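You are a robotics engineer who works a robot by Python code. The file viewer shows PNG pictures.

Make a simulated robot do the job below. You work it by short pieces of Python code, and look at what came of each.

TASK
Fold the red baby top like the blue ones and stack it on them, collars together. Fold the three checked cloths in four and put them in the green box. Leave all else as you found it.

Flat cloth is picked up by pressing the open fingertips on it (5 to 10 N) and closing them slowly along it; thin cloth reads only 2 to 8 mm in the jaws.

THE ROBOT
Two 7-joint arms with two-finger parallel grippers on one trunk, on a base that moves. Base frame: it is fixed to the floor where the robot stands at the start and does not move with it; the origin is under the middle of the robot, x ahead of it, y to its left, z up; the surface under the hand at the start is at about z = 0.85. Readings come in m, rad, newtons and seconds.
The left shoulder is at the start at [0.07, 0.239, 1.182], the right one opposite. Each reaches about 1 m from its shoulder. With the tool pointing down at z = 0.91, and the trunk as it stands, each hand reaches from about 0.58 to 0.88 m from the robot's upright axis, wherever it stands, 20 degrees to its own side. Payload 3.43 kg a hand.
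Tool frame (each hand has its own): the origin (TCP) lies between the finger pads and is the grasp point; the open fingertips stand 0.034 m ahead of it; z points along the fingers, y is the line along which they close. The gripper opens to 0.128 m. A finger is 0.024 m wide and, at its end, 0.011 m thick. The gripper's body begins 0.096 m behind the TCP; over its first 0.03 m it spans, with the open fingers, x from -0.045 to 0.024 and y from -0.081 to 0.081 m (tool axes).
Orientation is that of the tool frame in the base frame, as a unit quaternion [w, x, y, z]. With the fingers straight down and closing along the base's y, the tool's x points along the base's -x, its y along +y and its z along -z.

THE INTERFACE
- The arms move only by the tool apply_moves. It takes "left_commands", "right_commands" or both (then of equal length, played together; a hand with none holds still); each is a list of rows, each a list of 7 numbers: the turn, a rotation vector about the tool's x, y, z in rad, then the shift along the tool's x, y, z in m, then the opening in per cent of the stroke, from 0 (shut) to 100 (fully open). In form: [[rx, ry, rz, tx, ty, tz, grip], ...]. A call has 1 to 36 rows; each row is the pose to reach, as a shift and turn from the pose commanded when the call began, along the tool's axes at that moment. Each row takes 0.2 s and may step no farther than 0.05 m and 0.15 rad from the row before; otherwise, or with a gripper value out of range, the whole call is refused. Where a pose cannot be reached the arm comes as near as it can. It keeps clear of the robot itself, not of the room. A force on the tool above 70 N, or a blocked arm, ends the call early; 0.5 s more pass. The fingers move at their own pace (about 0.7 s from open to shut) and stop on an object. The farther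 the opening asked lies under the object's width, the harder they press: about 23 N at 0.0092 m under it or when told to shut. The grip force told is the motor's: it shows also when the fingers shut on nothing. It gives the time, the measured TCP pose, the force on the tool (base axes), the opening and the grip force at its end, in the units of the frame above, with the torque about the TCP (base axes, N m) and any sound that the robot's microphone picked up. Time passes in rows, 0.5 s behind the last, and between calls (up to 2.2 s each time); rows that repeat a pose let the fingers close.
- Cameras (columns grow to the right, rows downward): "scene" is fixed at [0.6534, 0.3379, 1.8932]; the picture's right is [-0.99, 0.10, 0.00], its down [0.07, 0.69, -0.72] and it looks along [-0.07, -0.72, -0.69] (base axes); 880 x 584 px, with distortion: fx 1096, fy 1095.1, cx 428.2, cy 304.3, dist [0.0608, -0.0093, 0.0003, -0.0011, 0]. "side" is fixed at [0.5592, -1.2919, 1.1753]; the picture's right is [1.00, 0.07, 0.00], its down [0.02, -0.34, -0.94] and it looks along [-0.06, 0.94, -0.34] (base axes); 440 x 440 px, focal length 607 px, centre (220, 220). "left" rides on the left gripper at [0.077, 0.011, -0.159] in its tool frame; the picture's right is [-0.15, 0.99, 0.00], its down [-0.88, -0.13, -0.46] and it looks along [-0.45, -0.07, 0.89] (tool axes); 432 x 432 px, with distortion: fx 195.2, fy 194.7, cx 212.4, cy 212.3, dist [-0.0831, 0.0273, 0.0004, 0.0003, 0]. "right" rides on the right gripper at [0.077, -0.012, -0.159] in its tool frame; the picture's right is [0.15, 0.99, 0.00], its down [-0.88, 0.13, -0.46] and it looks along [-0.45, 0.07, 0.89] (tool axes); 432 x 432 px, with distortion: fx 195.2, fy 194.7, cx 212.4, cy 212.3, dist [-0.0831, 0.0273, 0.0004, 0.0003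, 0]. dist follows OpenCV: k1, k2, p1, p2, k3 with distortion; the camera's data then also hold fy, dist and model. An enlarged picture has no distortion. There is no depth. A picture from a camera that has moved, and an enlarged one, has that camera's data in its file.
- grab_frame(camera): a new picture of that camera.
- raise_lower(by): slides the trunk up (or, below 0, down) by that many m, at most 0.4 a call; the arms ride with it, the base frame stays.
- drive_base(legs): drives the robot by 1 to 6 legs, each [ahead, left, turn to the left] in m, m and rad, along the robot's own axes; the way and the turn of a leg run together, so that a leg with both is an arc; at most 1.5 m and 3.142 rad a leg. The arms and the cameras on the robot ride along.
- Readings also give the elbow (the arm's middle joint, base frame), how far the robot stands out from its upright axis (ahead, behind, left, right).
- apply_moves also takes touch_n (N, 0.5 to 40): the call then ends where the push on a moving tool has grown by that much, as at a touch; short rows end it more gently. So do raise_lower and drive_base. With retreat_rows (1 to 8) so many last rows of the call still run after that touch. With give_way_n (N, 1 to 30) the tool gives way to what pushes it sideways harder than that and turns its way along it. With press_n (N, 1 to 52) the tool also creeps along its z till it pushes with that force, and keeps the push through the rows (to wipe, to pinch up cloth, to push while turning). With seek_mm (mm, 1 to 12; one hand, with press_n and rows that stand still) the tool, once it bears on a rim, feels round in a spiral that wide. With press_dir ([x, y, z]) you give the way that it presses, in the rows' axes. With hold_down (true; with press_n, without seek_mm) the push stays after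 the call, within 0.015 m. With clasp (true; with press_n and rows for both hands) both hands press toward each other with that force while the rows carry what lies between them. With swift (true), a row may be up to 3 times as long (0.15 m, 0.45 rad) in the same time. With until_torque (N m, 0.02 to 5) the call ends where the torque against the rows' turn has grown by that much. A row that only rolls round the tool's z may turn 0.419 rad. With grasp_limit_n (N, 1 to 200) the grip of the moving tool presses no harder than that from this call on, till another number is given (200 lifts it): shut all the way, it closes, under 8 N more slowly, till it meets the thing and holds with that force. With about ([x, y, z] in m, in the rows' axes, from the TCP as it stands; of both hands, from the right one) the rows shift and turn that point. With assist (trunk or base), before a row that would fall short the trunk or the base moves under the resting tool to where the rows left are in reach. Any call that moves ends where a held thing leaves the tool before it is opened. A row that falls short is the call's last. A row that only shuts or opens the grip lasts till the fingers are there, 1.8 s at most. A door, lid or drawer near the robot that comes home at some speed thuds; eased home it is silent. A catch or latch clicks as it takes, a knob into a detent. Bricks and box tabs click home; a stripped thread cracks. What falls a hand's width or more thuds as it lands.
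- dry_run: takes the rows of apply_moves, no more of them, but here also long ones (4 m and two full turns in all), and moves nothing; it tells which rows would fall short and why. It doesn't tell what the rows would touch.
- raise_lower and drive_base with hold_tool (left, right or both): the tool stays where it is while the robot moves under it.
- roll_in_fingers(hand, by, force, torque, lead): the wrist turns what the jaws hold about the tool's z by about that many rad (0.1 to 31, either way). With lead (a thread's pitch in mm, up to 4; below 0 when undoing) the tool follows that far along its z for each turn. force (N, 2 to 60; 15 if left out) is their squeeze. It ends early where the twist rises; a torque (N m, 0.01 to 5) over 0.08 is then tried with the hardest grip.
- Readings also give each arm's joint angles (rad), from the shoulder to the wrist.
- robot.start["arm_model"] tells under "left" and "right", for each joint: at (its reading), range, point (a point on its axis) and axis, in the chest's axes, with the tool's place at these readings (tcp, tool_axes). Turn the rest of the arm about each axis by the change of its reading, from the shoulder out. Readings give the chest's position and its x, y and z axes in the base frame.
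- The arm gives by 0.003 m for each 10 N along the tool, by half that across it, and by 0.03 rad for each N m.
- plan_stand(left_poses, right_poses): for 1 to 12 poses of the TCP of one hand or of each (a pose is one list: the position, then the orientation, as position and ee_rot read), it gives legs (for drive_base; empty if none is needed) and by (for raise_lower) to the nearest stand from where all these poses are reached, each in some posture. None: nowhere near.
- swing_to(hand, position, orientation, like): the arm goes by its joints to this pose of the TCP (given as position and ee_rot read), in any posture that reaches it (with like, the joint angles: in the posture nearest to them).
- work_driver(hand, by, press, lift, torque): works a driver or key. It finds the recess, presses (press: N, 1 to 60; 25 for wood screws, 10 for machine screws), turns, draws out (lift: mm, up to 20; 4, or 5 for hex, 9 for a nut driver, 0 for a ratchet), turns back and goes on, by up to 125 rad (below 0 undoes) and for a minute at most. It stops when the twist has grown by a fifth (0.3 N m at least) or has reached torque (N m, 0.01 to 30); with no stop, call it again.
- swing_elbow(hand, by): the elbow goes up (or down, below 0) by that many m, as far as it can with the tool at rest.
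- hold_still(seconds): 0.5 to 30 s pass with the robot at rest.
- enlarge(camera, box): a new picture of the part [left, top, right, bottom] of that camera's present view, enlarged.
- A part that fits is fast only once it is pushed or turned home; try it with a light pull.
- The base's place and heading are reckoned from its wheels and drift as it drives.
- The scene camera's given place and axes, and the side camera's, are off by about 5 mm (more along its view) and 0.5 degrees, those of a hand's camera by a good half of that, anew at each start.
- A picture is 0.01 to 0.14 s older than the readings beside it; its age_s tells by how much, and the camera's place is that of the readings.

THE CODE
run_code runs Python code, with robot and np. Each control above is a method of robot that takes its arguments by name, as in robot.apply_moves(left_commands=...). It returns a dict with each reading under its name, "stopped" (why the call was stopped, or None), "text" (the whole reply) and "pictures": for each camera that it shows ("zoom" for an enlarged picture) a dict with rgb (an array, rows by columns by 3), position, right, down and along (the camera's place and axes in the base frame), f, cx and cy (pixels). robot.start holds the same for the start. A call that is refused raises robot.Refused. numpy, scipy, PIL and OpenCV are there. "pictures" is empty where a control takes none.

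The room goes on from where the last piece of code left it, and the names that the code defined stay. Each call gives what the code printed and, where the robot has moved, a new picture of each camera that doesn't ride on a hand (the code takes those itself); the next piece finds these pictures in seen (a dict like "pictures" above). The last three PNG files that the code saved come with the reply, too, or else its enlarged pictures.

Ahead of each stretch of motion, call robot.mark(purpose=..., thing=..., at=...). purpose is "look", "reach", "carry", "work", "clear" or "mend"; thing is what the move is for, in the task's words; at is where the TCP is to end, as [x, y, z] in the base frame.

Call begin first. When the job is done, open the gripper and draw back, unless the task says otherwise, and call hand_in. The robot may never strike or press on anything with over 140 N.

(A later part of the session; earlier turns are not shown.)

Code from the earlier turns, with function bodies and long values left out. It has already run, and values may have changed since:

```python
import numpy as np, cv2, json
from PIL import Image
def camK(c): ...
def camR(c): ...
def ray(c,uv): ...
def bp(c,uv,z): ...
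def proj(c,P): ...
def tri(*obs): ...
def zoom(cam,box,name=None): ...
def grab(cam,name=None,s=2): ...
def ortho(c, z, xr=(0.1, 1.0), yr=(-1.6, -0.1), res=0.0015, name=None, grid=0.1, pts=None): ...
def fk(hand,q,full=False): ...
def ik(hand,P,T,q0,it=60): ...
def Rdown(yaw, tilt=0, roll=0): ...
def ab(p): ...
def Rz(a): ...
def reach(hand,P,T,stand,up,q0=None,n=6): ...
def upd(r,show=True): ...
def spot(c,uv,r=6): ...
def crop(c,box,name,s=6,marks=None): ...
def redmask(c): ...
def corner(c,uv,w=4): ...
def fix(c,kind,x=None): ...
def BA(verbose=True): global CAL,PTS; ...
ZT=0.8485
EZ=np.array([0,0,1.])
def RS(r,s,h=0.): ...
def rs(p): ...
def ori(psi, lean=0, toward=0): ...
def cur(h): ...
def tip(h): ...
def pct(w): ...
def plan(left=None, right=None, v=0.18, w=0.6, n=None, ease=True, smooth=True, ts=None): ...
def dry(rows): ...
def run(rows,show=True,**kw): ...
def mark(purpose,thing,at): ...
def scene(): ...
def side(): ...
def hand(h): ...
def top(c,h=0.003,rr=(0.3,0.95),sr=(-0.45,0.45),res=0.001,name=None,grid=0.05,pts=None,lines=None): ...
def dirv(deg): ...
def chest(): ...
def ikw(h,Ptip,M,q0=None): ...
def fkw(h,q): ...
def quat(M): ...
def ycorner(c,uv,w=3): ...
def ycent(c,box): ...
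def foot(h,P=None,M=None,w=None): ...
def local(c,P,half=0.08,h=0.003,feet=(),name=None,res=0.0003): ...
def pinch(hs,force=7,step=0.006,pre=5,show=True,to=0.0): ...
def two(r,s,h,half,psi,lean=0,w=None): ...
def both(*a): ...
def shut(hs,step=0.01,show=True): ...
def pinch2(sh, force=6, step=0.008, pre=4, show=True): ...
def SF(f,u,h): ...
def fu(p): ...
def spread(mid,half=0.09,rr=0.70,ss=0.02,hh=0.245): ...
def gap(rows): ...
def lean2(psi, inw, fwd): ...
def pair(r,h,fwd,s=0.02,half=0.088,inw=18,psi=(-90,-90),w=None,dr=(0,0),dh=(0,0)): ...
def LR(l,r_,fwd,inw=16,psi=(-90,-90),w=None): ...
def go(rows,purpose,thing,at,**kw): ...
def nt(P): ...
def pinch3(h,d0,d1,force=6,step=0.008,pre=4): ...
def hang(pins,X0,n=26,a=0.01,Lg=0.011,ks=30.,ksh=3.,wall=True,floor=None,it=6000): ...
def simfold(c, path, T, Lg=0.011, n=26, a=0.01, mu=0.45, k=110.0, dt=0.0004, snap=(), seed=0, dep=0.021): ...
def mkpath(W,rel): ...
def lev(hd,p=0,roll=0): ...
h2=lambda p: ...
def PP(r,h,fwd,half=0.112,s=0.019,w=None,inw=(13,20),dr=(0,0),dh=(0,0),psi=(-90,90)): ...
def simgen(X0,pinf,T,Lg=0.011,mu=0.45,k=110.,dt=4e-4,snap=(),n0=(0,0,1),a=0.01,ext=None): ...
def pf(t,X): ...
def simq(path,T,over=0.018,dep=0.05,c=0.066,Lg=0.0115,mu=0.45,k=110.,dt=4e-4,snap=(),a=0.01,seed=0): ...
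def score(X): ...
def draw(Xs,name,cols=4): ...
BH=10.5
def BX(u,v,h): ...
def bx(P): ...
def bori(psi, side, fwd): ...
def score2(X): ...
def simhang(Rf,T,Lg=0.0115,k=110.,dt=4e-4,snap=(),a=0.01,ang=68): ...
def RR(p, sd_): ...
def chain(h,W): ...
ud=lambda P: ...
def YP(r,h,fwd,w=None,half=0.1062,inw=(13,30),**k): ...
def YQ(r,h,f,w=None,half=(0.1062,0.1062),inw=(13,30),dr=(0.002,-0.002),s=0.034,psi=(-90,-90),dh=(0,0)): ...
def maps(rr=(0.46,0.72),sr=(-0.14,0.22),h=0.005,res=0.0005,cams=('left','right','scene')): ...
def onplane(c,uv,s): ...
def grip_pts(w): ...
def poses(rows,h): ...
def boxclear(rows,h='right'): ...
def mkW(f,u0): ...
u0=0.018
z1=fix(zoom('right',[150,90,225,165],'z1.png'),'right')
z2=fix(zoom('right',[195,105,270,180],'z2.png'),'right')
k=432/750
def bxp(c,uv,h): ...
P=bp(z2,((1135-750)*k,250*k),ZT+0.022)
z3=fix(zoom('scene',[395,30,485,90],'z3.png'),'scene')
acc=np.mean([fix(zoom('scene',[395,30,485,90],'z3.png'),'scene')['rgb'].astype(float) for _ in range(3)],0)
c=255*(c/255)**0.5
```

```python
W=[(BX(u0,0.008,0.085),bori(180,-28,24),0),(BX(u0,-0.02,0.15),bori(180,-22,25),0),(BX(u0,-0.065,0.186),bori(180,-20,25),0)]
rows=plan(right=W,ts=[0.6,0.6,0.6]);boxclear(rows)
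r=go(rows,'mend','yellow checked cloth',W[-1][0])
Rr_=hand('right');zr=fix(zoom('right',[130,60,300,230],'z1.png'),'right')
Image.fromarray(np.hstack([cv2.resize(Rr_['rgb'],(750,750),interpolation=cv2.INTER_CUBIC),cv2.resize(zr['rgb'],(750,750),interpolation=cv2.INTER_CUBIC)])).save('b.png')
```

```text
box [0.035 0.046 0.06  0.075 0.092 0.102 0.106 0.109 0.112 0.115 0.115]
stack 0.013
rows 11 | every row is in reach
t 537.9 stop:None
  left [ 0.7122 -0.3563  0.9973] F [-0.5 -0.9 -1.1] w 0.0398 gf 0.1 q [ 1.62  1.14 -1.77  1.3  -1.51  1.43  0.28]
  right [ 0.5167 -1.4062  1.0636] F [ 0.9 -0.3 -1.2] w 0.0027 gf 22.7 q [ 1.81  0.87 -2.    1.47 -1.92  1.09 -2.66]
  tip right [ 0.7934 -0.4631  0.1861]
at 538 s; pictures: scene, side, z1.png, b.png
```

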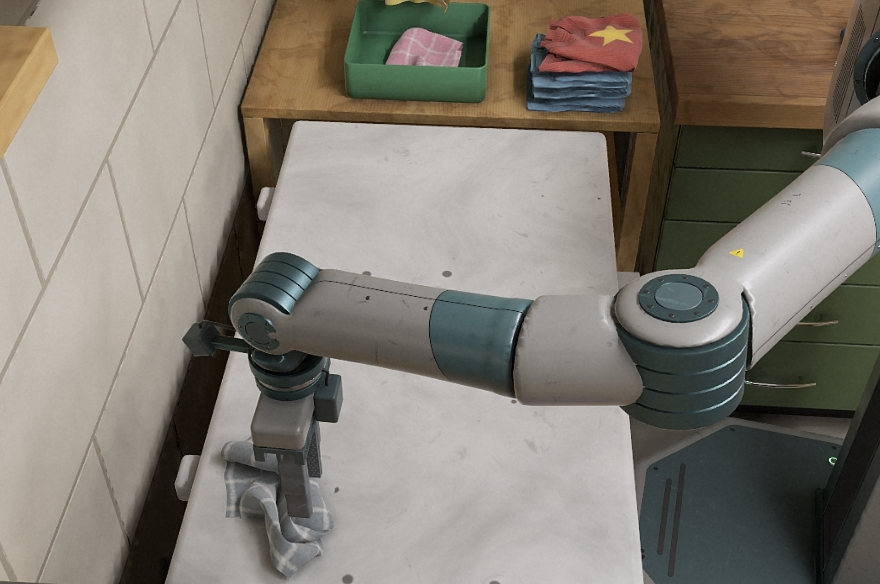

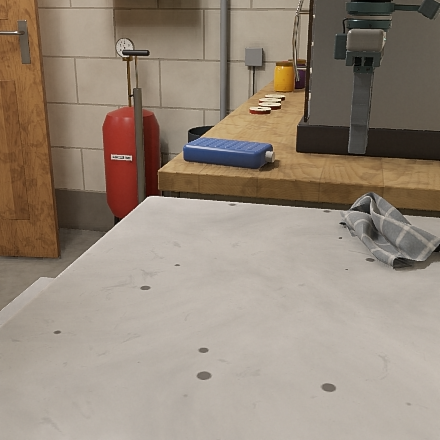

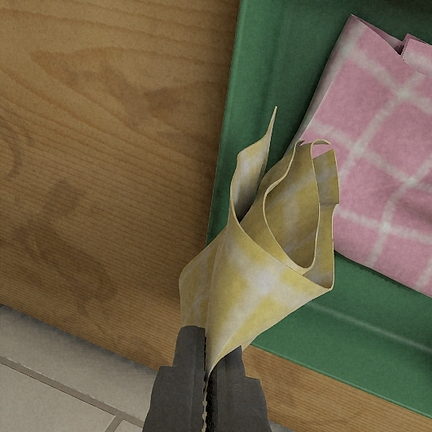

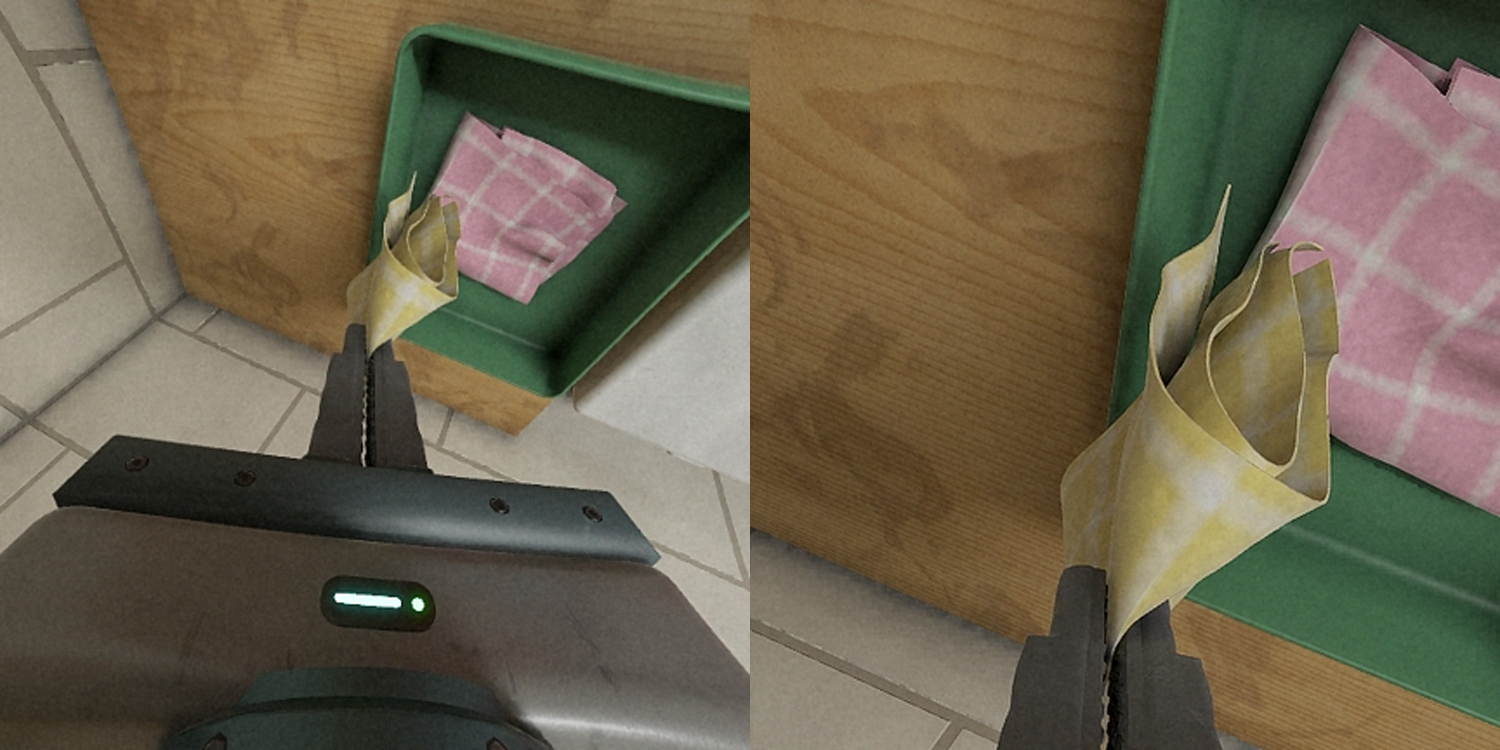

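```python
zr=fix(zoom('right',[215,90,290,165],'z1.png'),'right');zs=fix(zoom('scene',[365,0,475,73],'z3.png'),'scene')
Image.fromarray(cv2.resize(zr['rgb'],(900,900),interpolation=cv2.INTER_CUBIC)).save('b.png')
```

```text
at 538 s; pictures: z1.png, z3.png, b.png
```

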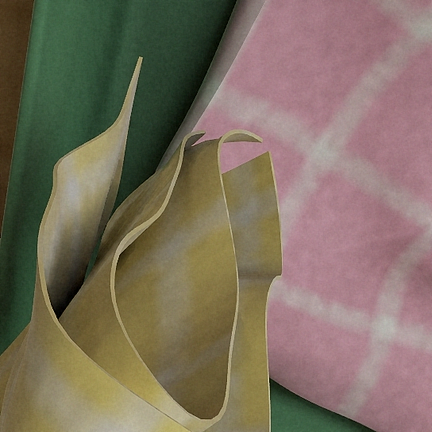

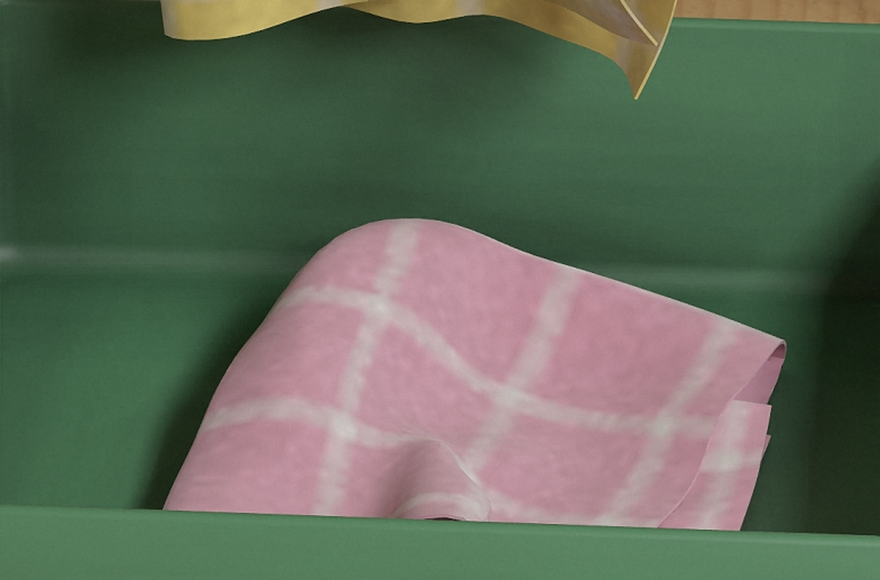

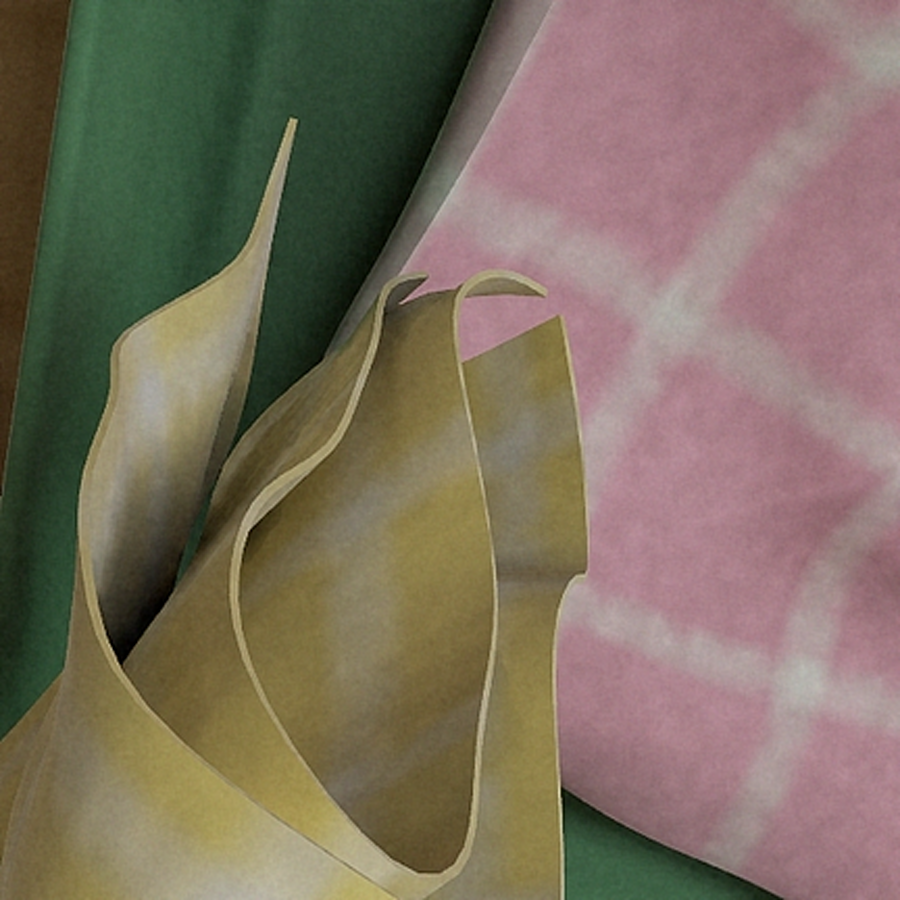

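```python
for nm,o in [('4th',[(zs,(657,44)),(zr,(270,151))]),('1st',[(zs,(637,98)),(zr,(140,57))]),('3rd?',[(zs,(657,44)),(zr,(262,141))]),('3rd??',[(zs,(637,98)),(zr,(262,141))])]:
    X,e=tri(*o);print(nm,bx(X),e)
print('rim -v',[bxp(Rr_,np.array(uv)*432/750,0.073) for uv in [(398,60),(385,150),(370,240)]])
W=[(BX(u0,-0.125,0.184),bori(180,-24,25),0),(BX(u0,-0.150,0.152),bori(180,-28,25),0),(BX(u0,-0.112,0.118),bori(180,-32,25),0),(BX(u0,-0.055,0.095),bori(180,-35,24),0),(BX(u0,-0.008,0.068),bori(180,-35,24),0),(BX(u0,0.029,0.040),bori(180,-34,23),0)]
rows=plan(right=W,ts=[0.6,0.5,0.6,0.7,0.65,0.65]);boxclear(rows);d=dry(rows)
```

```text
4th [-0.0436 -0.0472  0.0994] [0.0006, 0.0006]
1st [-0.0381 -0.0865  0.064 ] [0.0007, 0.0007]
3rd? [-0.0438 -0.0496  0.0979] [0.0002, 0.0002]
3rd?? [-0.0389 -0.0511  0.0842] [0.0008, 0.0008]
rim -v [array([-0.1  , -0.11 ,  0.073]), array([-0.05 , -0.109,  0.073]), array([ 0.022, -0.11 ,  0.073])]
box [0.112 0.106 0.103 0.102 0.094 0.081 0.069 0.052 0.037 0.032 0.035 0.04
 0.049 0.056 0.046 0.041 0.041 0.041 0.031 0.026]
stack 0.005
rows 20 | every row is in reach
at 538 s; pictures: scene, side
```

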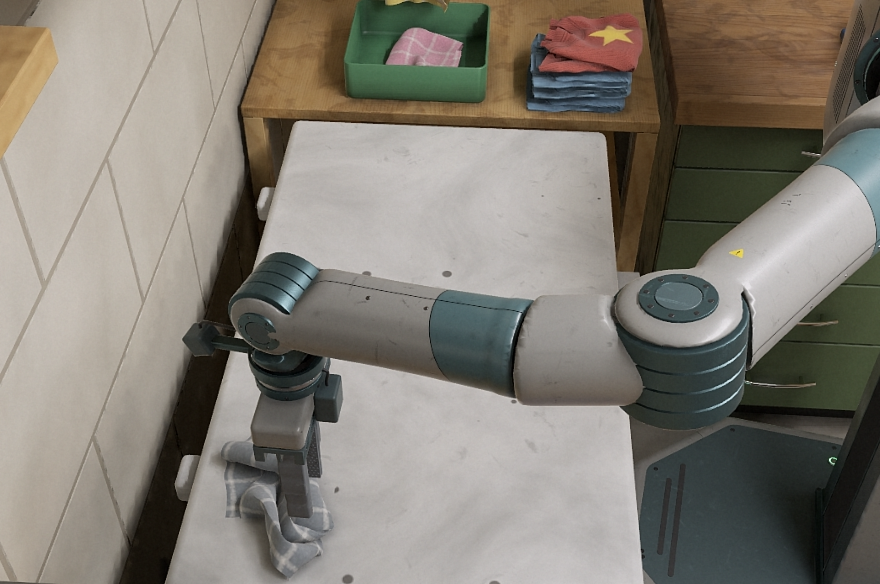

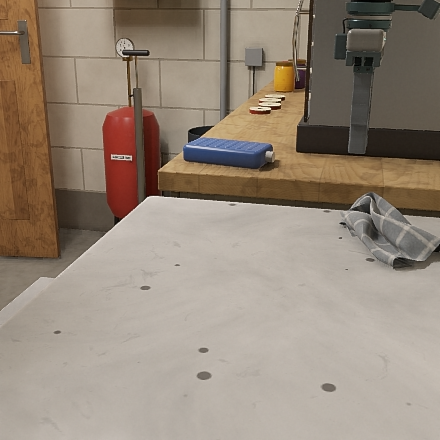

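```python
W=[(BX(u0,-0.108,0.199),bori(180,-22,25),0),(BX(u0,-0.149,0.183),bori(180,-25,25),0),(BX(u0,-0.151,0.148),bori(180,-28,25),0),(BX(u0,-0.112,0.118),bori(180,-32,25),0),(BX(u0,-0.055,0.095),bori(180,-35,24),0),(BX(u0,-0.008,0.068),bori(180,-35,24),0),(BX(u0,0.029,0.040),bori(180,-34,23),0)]
rows=plan(right=W,ts=[0.5,0.5,0.45,0.6,0.7,0.65,0.65]);boxclear(rows)
r=go(rows,'mend','yellow checked cloth',W[-1][0])
z1=fix(zoom('right',[140,80,280,220],'z1.png'),'right');z3=fix(zoom('scene',[360,10,490,96],'z3.png'),'scene')
Image.fromarray(cv2.resize(z1['rgb'],(900,900),interpolation=cv2.INTER_CUBIC)).save('b.png')
```

```text
box [0.117 0.118 0.118 0.116 0.112 0.105 0.091 0.077 0.064 0.048 0.036 0.032
 0.035 0.041 0.049 0.055 0.046 0.04  0.041 0.041 0.031 0.026]
stack 0.005
rows 22 | every row is in reach
t 543.1 stop:None
  left [ 0.7123 -0.3557  0.997 ] F [-0.3 -1.  -0.9] w 0.0398 gf 0.0 q [ 1.62  1.14 -1.77  1.3  -1.51  1.43  0.28]
  right [ 0.5332 -1.3069  0.9145] F [ 1.6  0.  -1.6] w 0.0027 gf 23.5 q [ 1.56  0.62 -2.07  1.52 -2.31  1.23 -2.22]
  tip right [ 0.7763 -0.3707  0.0399]
at 543 s; pictures: scene, side, z1.png, z3.png, b.png
```

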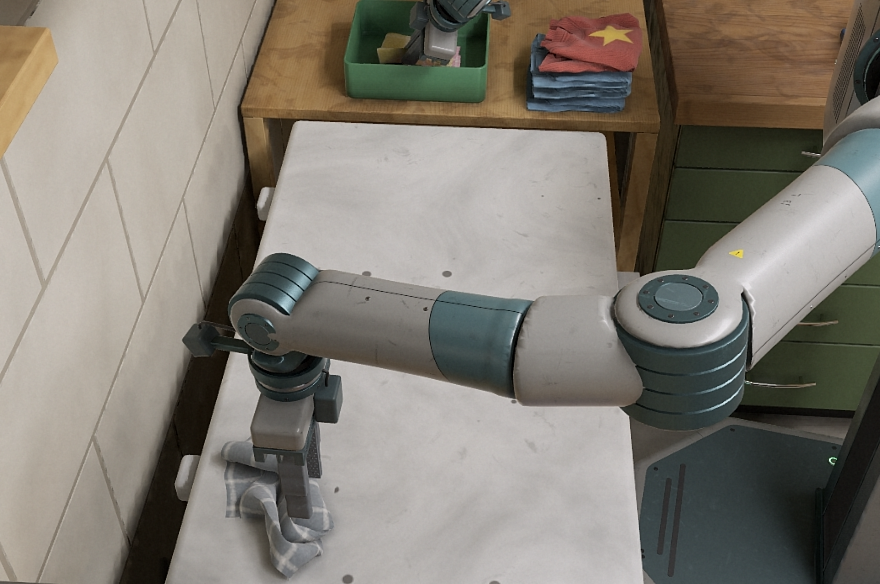

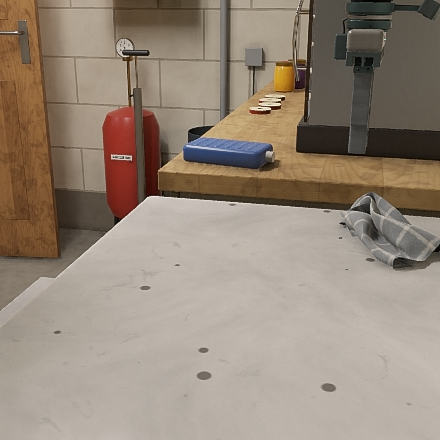

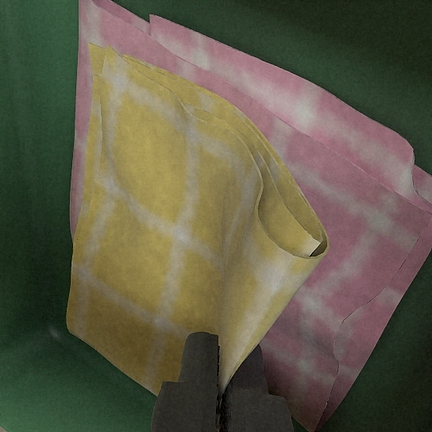

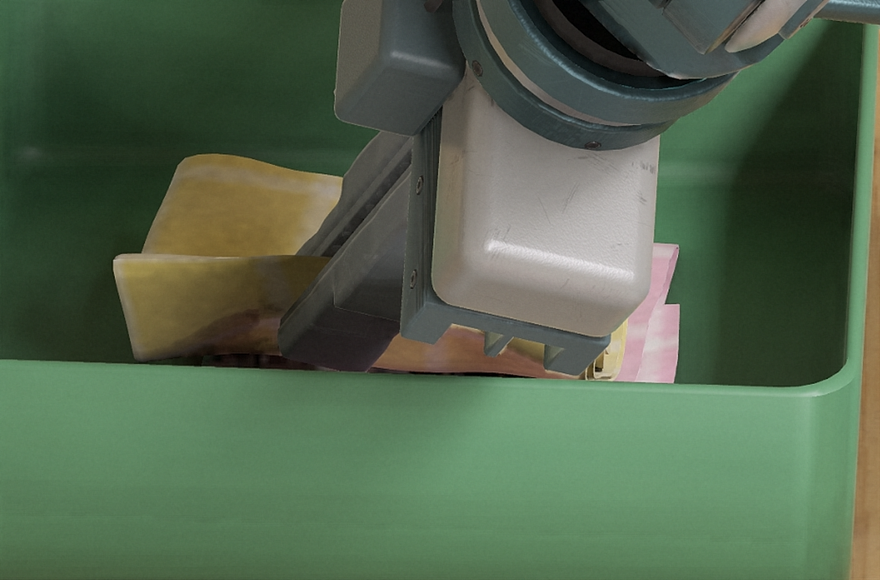

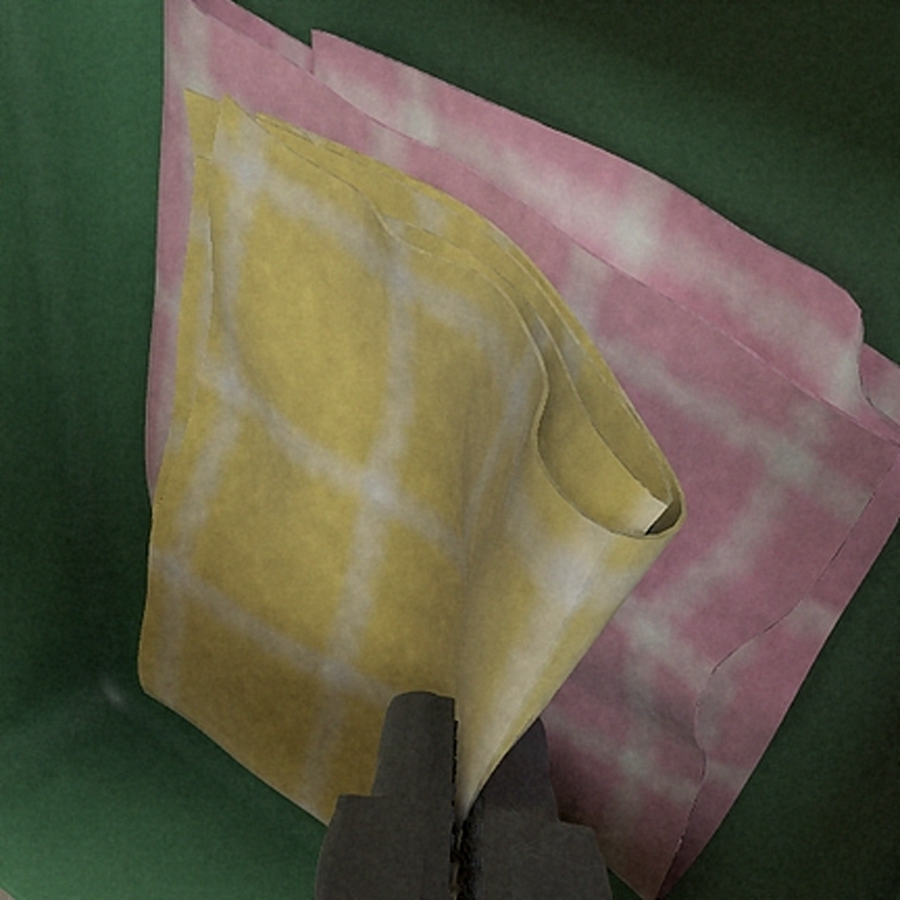

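```python
gl=fix(zoom('left',[170,35,350,215],'z1.png'),'left');gl2=fix(zoom('left',[172,115,252,195],'z2.png'),'left');gs=fix(zoom('scene',[200,478,360,584],'z3.png'),'scene')
Image.fromarray(np.hstack([cv2.resize(gl['rgb'],(864,864),interpolation=cv2.INTER_CUBIC),cv2.resize(gl2['rgb'],(864,864),interpolation=cv2.INTER_CUBIC)])).save('b.png')
gd=fix(zoom('side',[330,175,440,285],'z2.png'),'side')
```

```text
at 543 s; pictures: z3.png, b.png, z2.png
```

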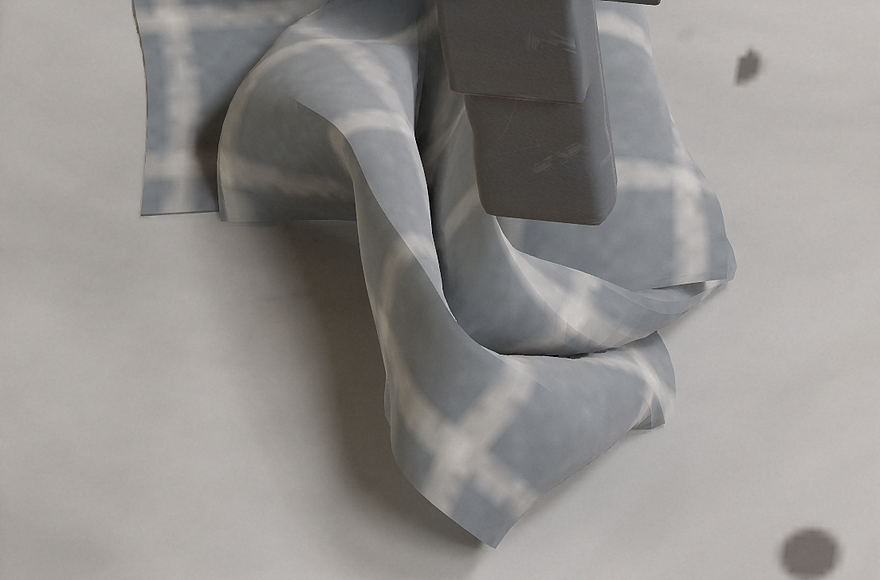

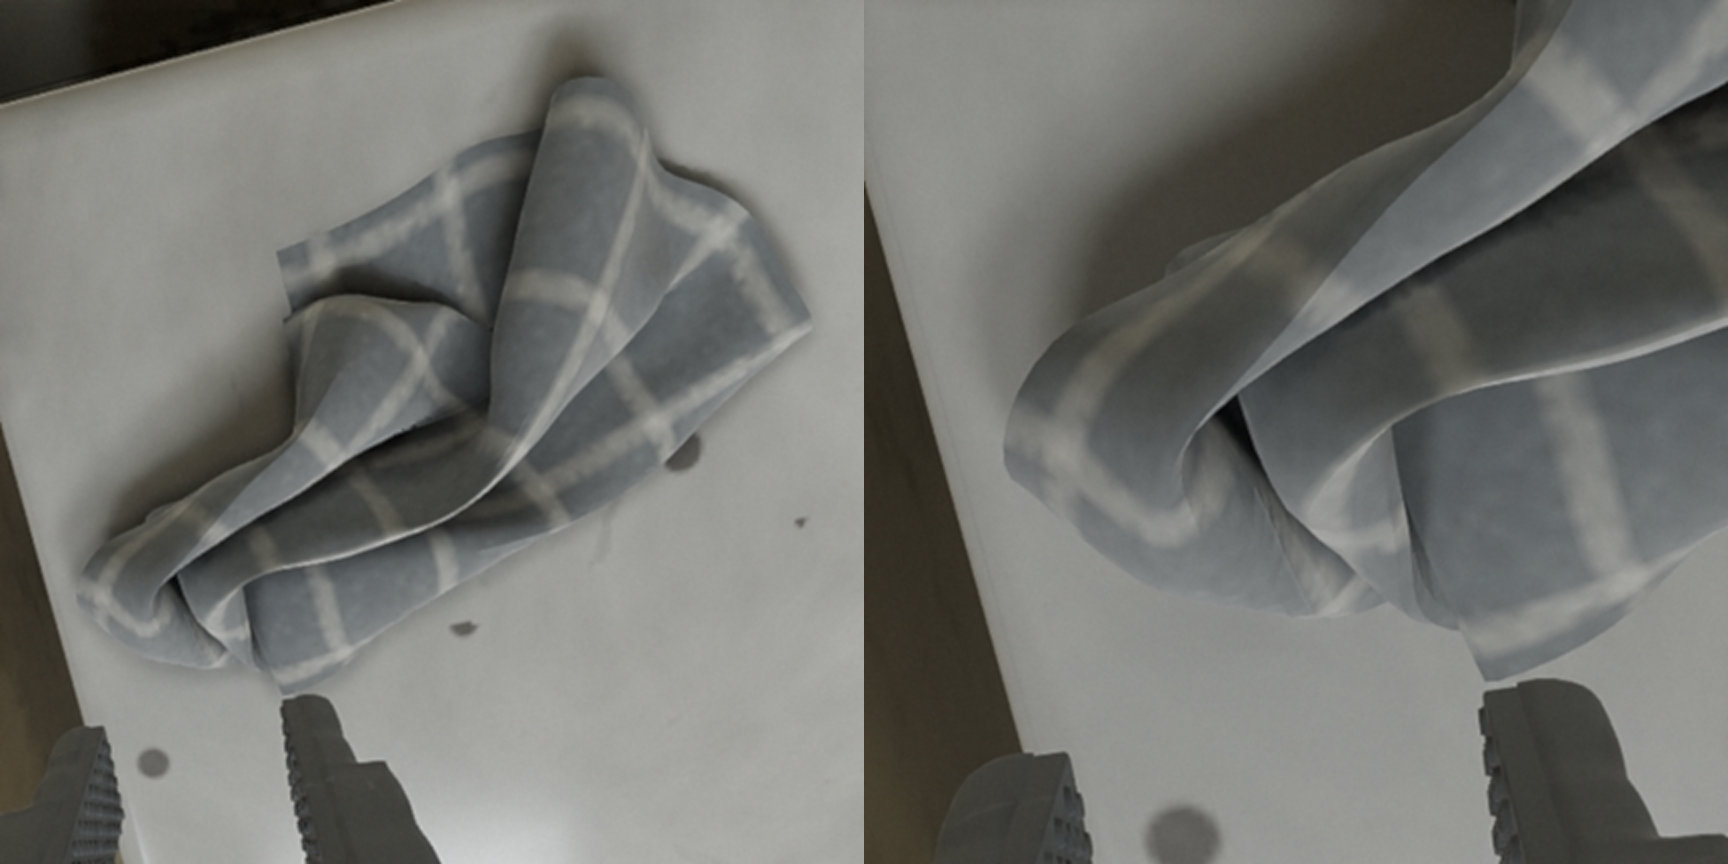

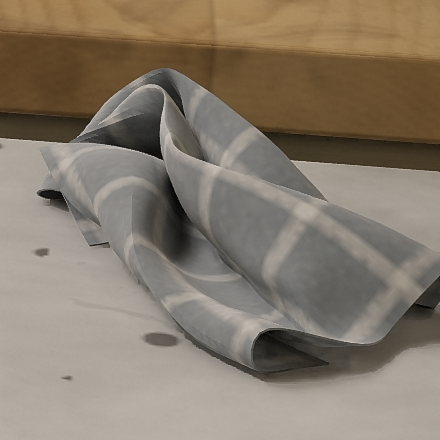

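```python
def T3(nm,*o):
    X,e=tri(*o);print(nm,rs(X),e);return X
Dn=T3('d',(gl2,(311.5,340)),(gd,(41,143)),(gs,(735,278)))
T3('d l+s',(gl2,(311.5,340)),(gd,(41,143)))
T3('b',(gs,(496,547)),(gl2,(72,235)))
T3('b cross',(gs,(465,450)),(gl2,(100,222)))
T3('a',(gs,(141,215)),(gl,(138,126)))
T3('c',(gl,(406,163)),(gd,(262,335)))
T3('d line x',(gl2,(378,292)),(gs,(688,178)))
T3('d line x',(gl2,(378,292)),(gs,(688,178)),(gd,(95,200)))
L=hand('left');Sd=side()
print('freezer left edge',[rs(bp(L,np.array(uv)/1.5,ZT)).round(3) for uv in [(233,100),(262,220),(290,330),(305,378)]])
gz=fix(zoom('left',[200,130,260,190],'z1.png'),'left');gz2=fix(zoom('side',[332,192,384,244],'z2.png'),'side');gz3=fix(zoom('scene',[285,490,360,540],'z3.png'),'scene')
```

```text
d [0.5978 0.5712 0.0147] [0.0014, 0.0007, 0.0008]
d l+s [0.5981 0.5716 0.0146] [0.0011, 0.0011]
b [0.6267 0.6399 0.0069] [0.0024, 0.0024]
b cross [0.6343 0.6301 0.0241] [0.0015, 0.0015]
a [ 0.7277  0.5767 -0.003 ] [0.0004, 0.0004]
c [0.7059 0.4224 0.0127] [0.0014, 0.0014]
d line x [0.6138 0.553  0.0184] [0.0008, 0.0008]
d line x [0.6173 0.5487 0.0061] [0.0067, 0.0039, 0.0074]
freezer left edge [array([0.749, 0.673, 0.   ]), array([0.645, 0.656, 0.   ]), array([0.516, 0.634, 0.   ]), array([0.442, 0.619, 0.   ])]
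at 543 s; pictures: z1.png, z2.png, z3.png
```

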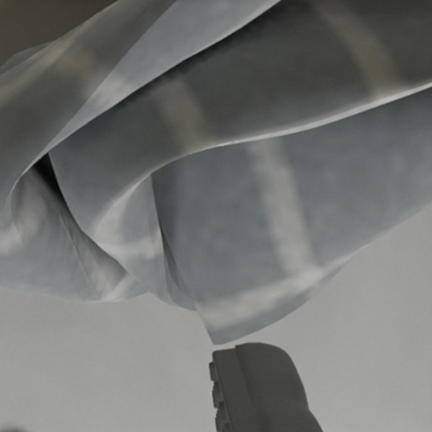

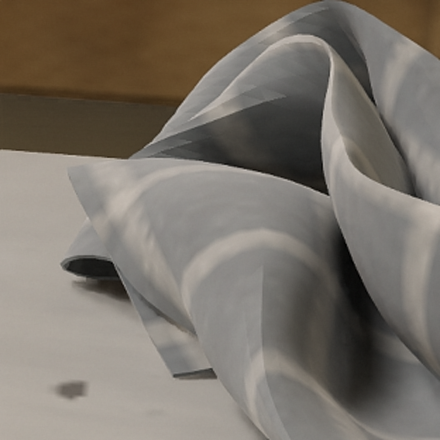

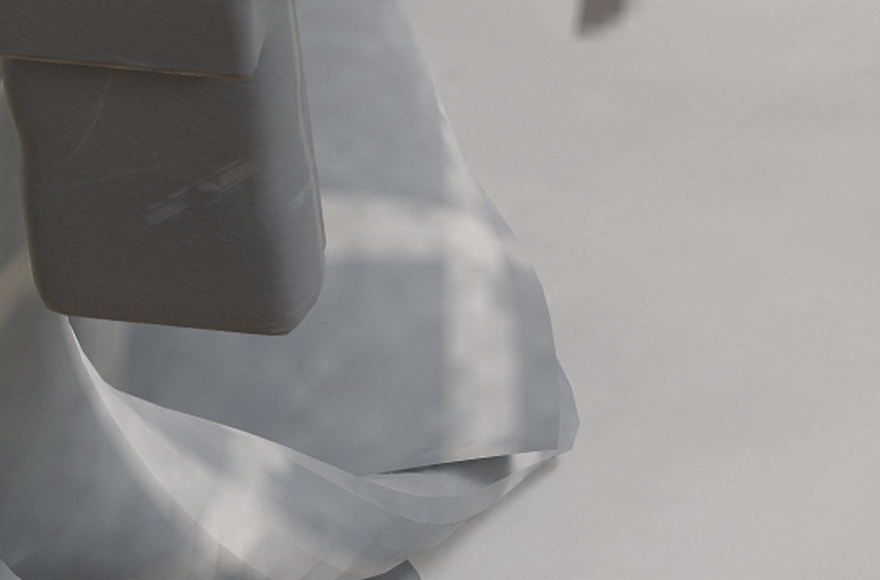

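```python
Sd=side();L=hand('left')
def lineplane(c,a,b): 
    n=np.cross(ray(c,a)[0],ray(c,b)[0]);return n/np.linalg.norm(n),np.array(c['position'])
n,p0=lineplane(L,np.array((150,50))/1.5,np.array((235,330))/1.5)
for uv in [(200,173),(300,181),(420,190)]:
    d_=ray(Sd,uv)[0];p=np.array(Sd['position']);t=((p0-p)@n)/(d_@n);print('counter edge',rs(p+t*d_).round(3))
for h in (0.04,0.06):
    print(h,'appliance',[rs(bp(L,np.array(uv)/1.5,ZT+h)).round(3) for uv in [(105,397),(2,245)]],[rs(bp(Sd,uv,ZT+h)).round(3) for uv in [(297,152),(438,160)]])
top(L,0.025,(0.58,0.70),(0.55,0.67),0.00018,'t1.png',0.02);top(gs,0.025,(0.58,0.70),(0.55,0.67),0.00018,'t2.png',0.02)
top(gl2,0.025,(0.58,0.70),(0.55,0.67),0.00018,'t1.png',0.02)
Image.fromarray(np.hstack([np.array(Image.open(f't{i}.png'))[:,:,:3] for i in (1,2)])).save('b.png')
```

```text
counter edge [0.31  0.665 0.02 ]
counter edge [0.495 0.691 0.019]
counter edge [0.698 0.718 0.019]
0.04 appliance [array([0.443, 0.869, 0.04 ]), array([0.634, 0.903, 0.04 ])] [array([0.451, 0.814, 0.04 ]), array([0.711, 0.857, 0.04 ])]
0.06 appliance [array([0.461, 0.849, 0.06 ]), array([0.639, 0.881, 0.06 ])] [array([0.475, 0.735, 0.06 ]), array([0.717, 0.775, 0.06 ])]
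at 543 s; pictures: t2.png, t1.png, b.png
```

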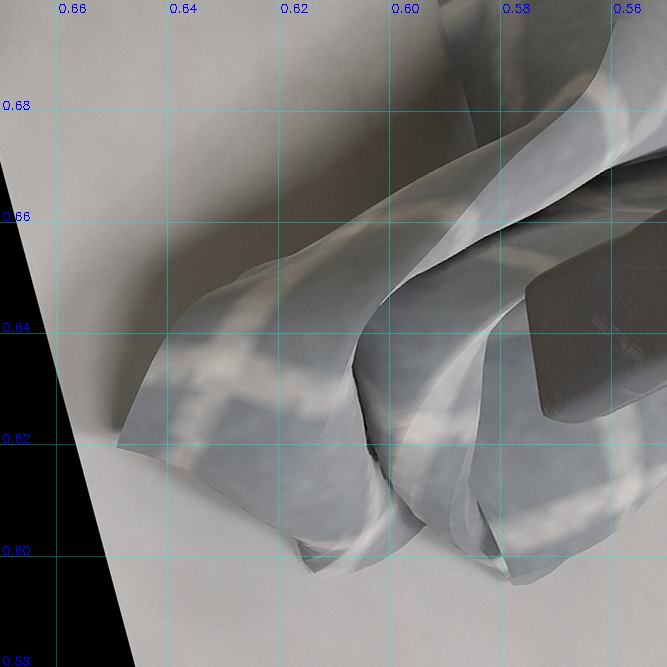

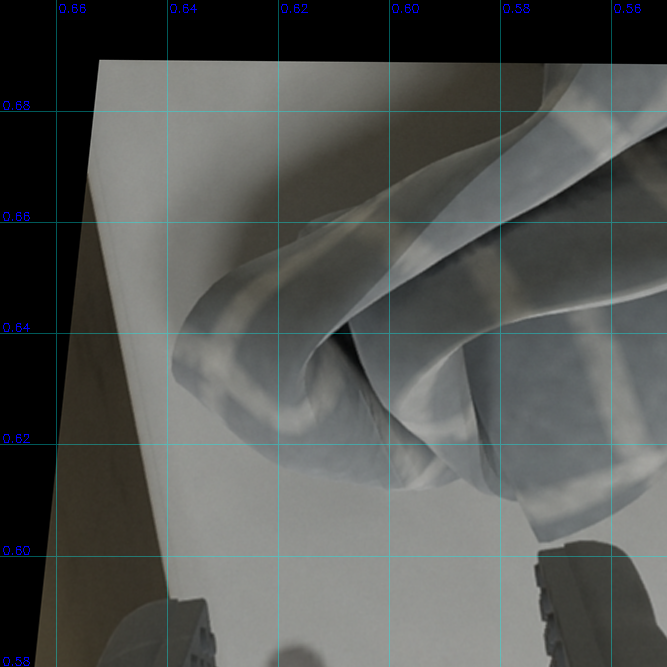

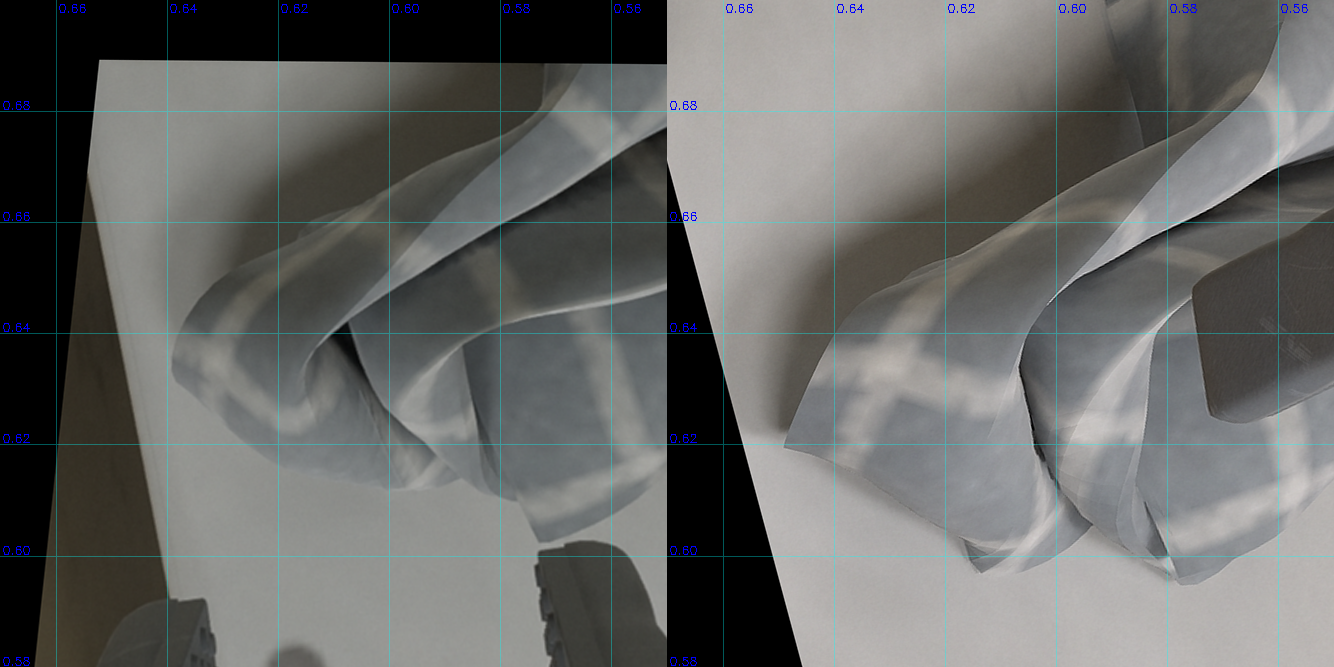

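```python
t=tip('right');M=cur('right')[1];z=M[:,2]
Gb=RS(0.635,0.625,0.010);Mb=ori(-85)
rows=plan(right=[(t-0.003*z,None,0.016),(t-0.022*z+0.003*dirv(BH+90)-0.002*EZ,None,0.017),(t-0.05*z,bori(180,-30,22),0.017),(BX(-0.015,0.075,0.135),bori(168,-20,20),0.02),(BX(-0.06,0.14,0.18),bori(140,-5,22),0.025)],
          left=[(RS(0.617,0.604,0.108),ori(-4),0.044),(RS(0.622,0.61,0.098),ori(-20),0.05),(RS(0.628,0.617,0.086),ori(-38),0.055),(RS(0.634,0.624,0.066),ori(-66),0.062),(Gb,Mb,0.062)],ts=[0.55,0.5,0.5,0.8,1.1])
boxclear(rows)
r=go(rows,'clear','yellow checked cloth',BX(-0.06,0.14,0.18))
gl=fix(zoom('left',[130,90,300,260],'z1.png'),'left');z3=fix(zoom('scene',[340,0,500,106],'z3.png'),'scene');gs=fix(zoom('scene',[200,478,360,584],'z2.png'),'scene')
```

```text
box [0.024 0.022 0.019 0.017 0.016 0.014 0.017 0.019 0.027 0.03  0.035 0.046
 0.056 0.067 0.079 0.088 0.094 0.099 0.101]
stack 0.006
rows 19 | every row is in reach
t 548.1 stop:None
  left [ 0.741  -0.3413  0.8938] F [ 0.   0.  -0.4] w 0.0616 gf 0.0 q [ 1.41  1.03 -1.75  1.04 -1.48  1.25 -1.48]
  right [ 0.4712 -1.2012  1.0597] F [ 1.2 -0.1 -1.4] w 0.0250 gf 0.1 q [ 1.7   0.86 -1.75  1.9  -1.87  1.29 -1.55]
  tip left [0.6359 0.6238 0.0113]
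  tip right [ 0.6794 -0.2774  0.1797]
at 548 s; pictures: scene, side, z1.png, z3.png, z2.png
```

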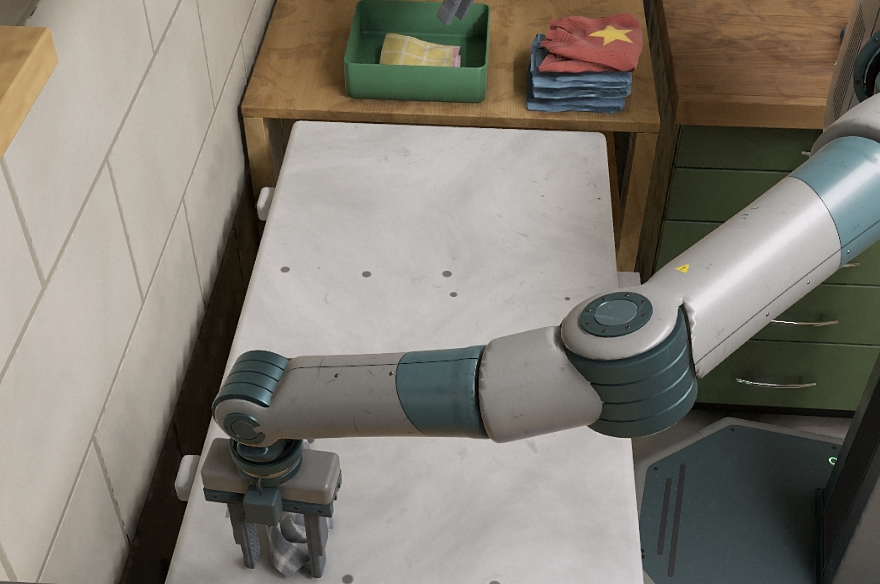

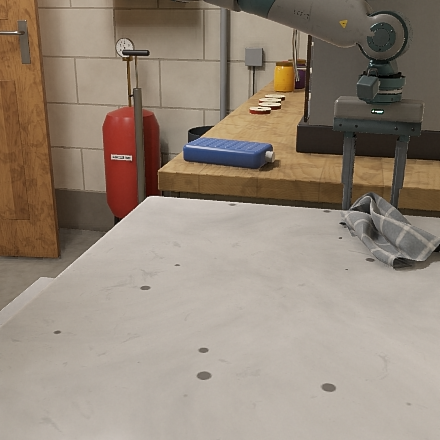

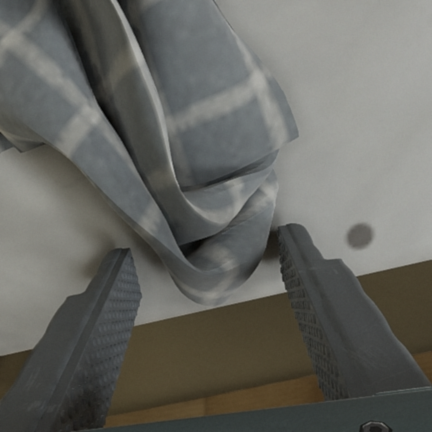

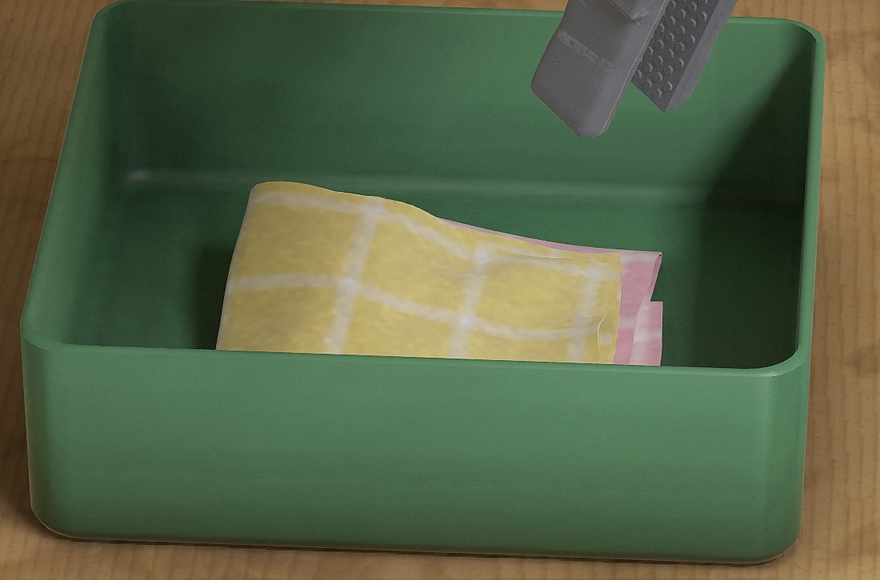

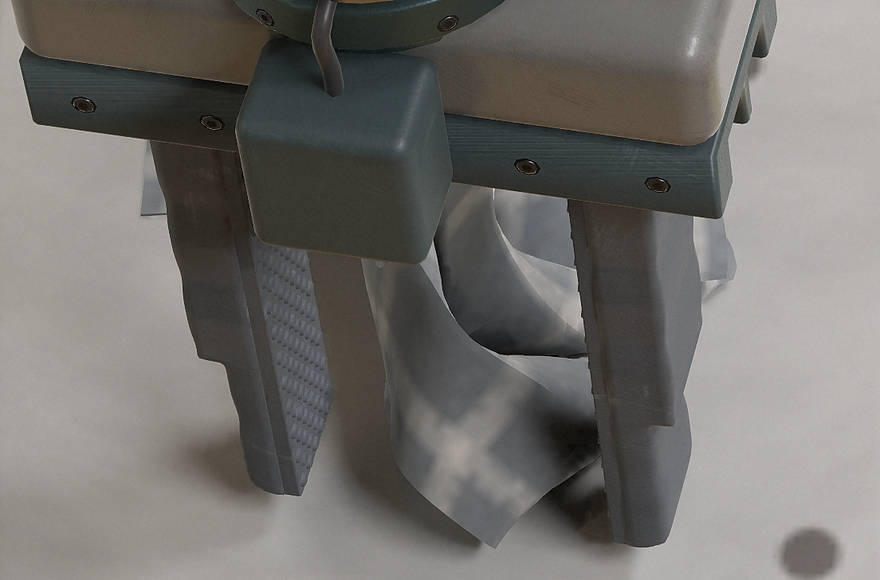

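```python
Rr_=hand('right');zr=fix(zoom('right',[40,100,280,340],'z3.png'),'right')
rows=plan(left=[(RS(0.634,0.625,0.009),None,0.034),(RS(0.633,0.625,0.009),None,0.0),(RS(0.633,0.625,0.010),None,0.0)],ts=[0.5,0.7,0.3],ease=False)
mark('reach','grey checked cloth',RS(0.633,0.625,0.009));r=run(rows)
gl=fix(zoom('left',[130,90,300,260],'z1.png'),'left');gs=fix(zoom('scene',[200,478,360,584],'z2.png'),'scene')
```

```text
t 550.7 stop:None
  left [ 0.7383 -0.3389  0.8917] F [ 0.3 -0.5 -0.3] w 0.0027 gf 22.6 q [ 1.4   1.04 -1.74  1.05 -1.48  1.25 -1.48]
  right [ 0.4712 -1.2011  1.0598] F [ 1.5 -0.2 -1.2] w 0.0250 gf 0.1 q [ 1.7   0.86 -1.75  1.9  -1.87  1.29 -1.55]
  tip left [0.6327 0.6251 0.0092]
at 551 s; pictures: scene, side, z3.png, z1.png, z2.png
```

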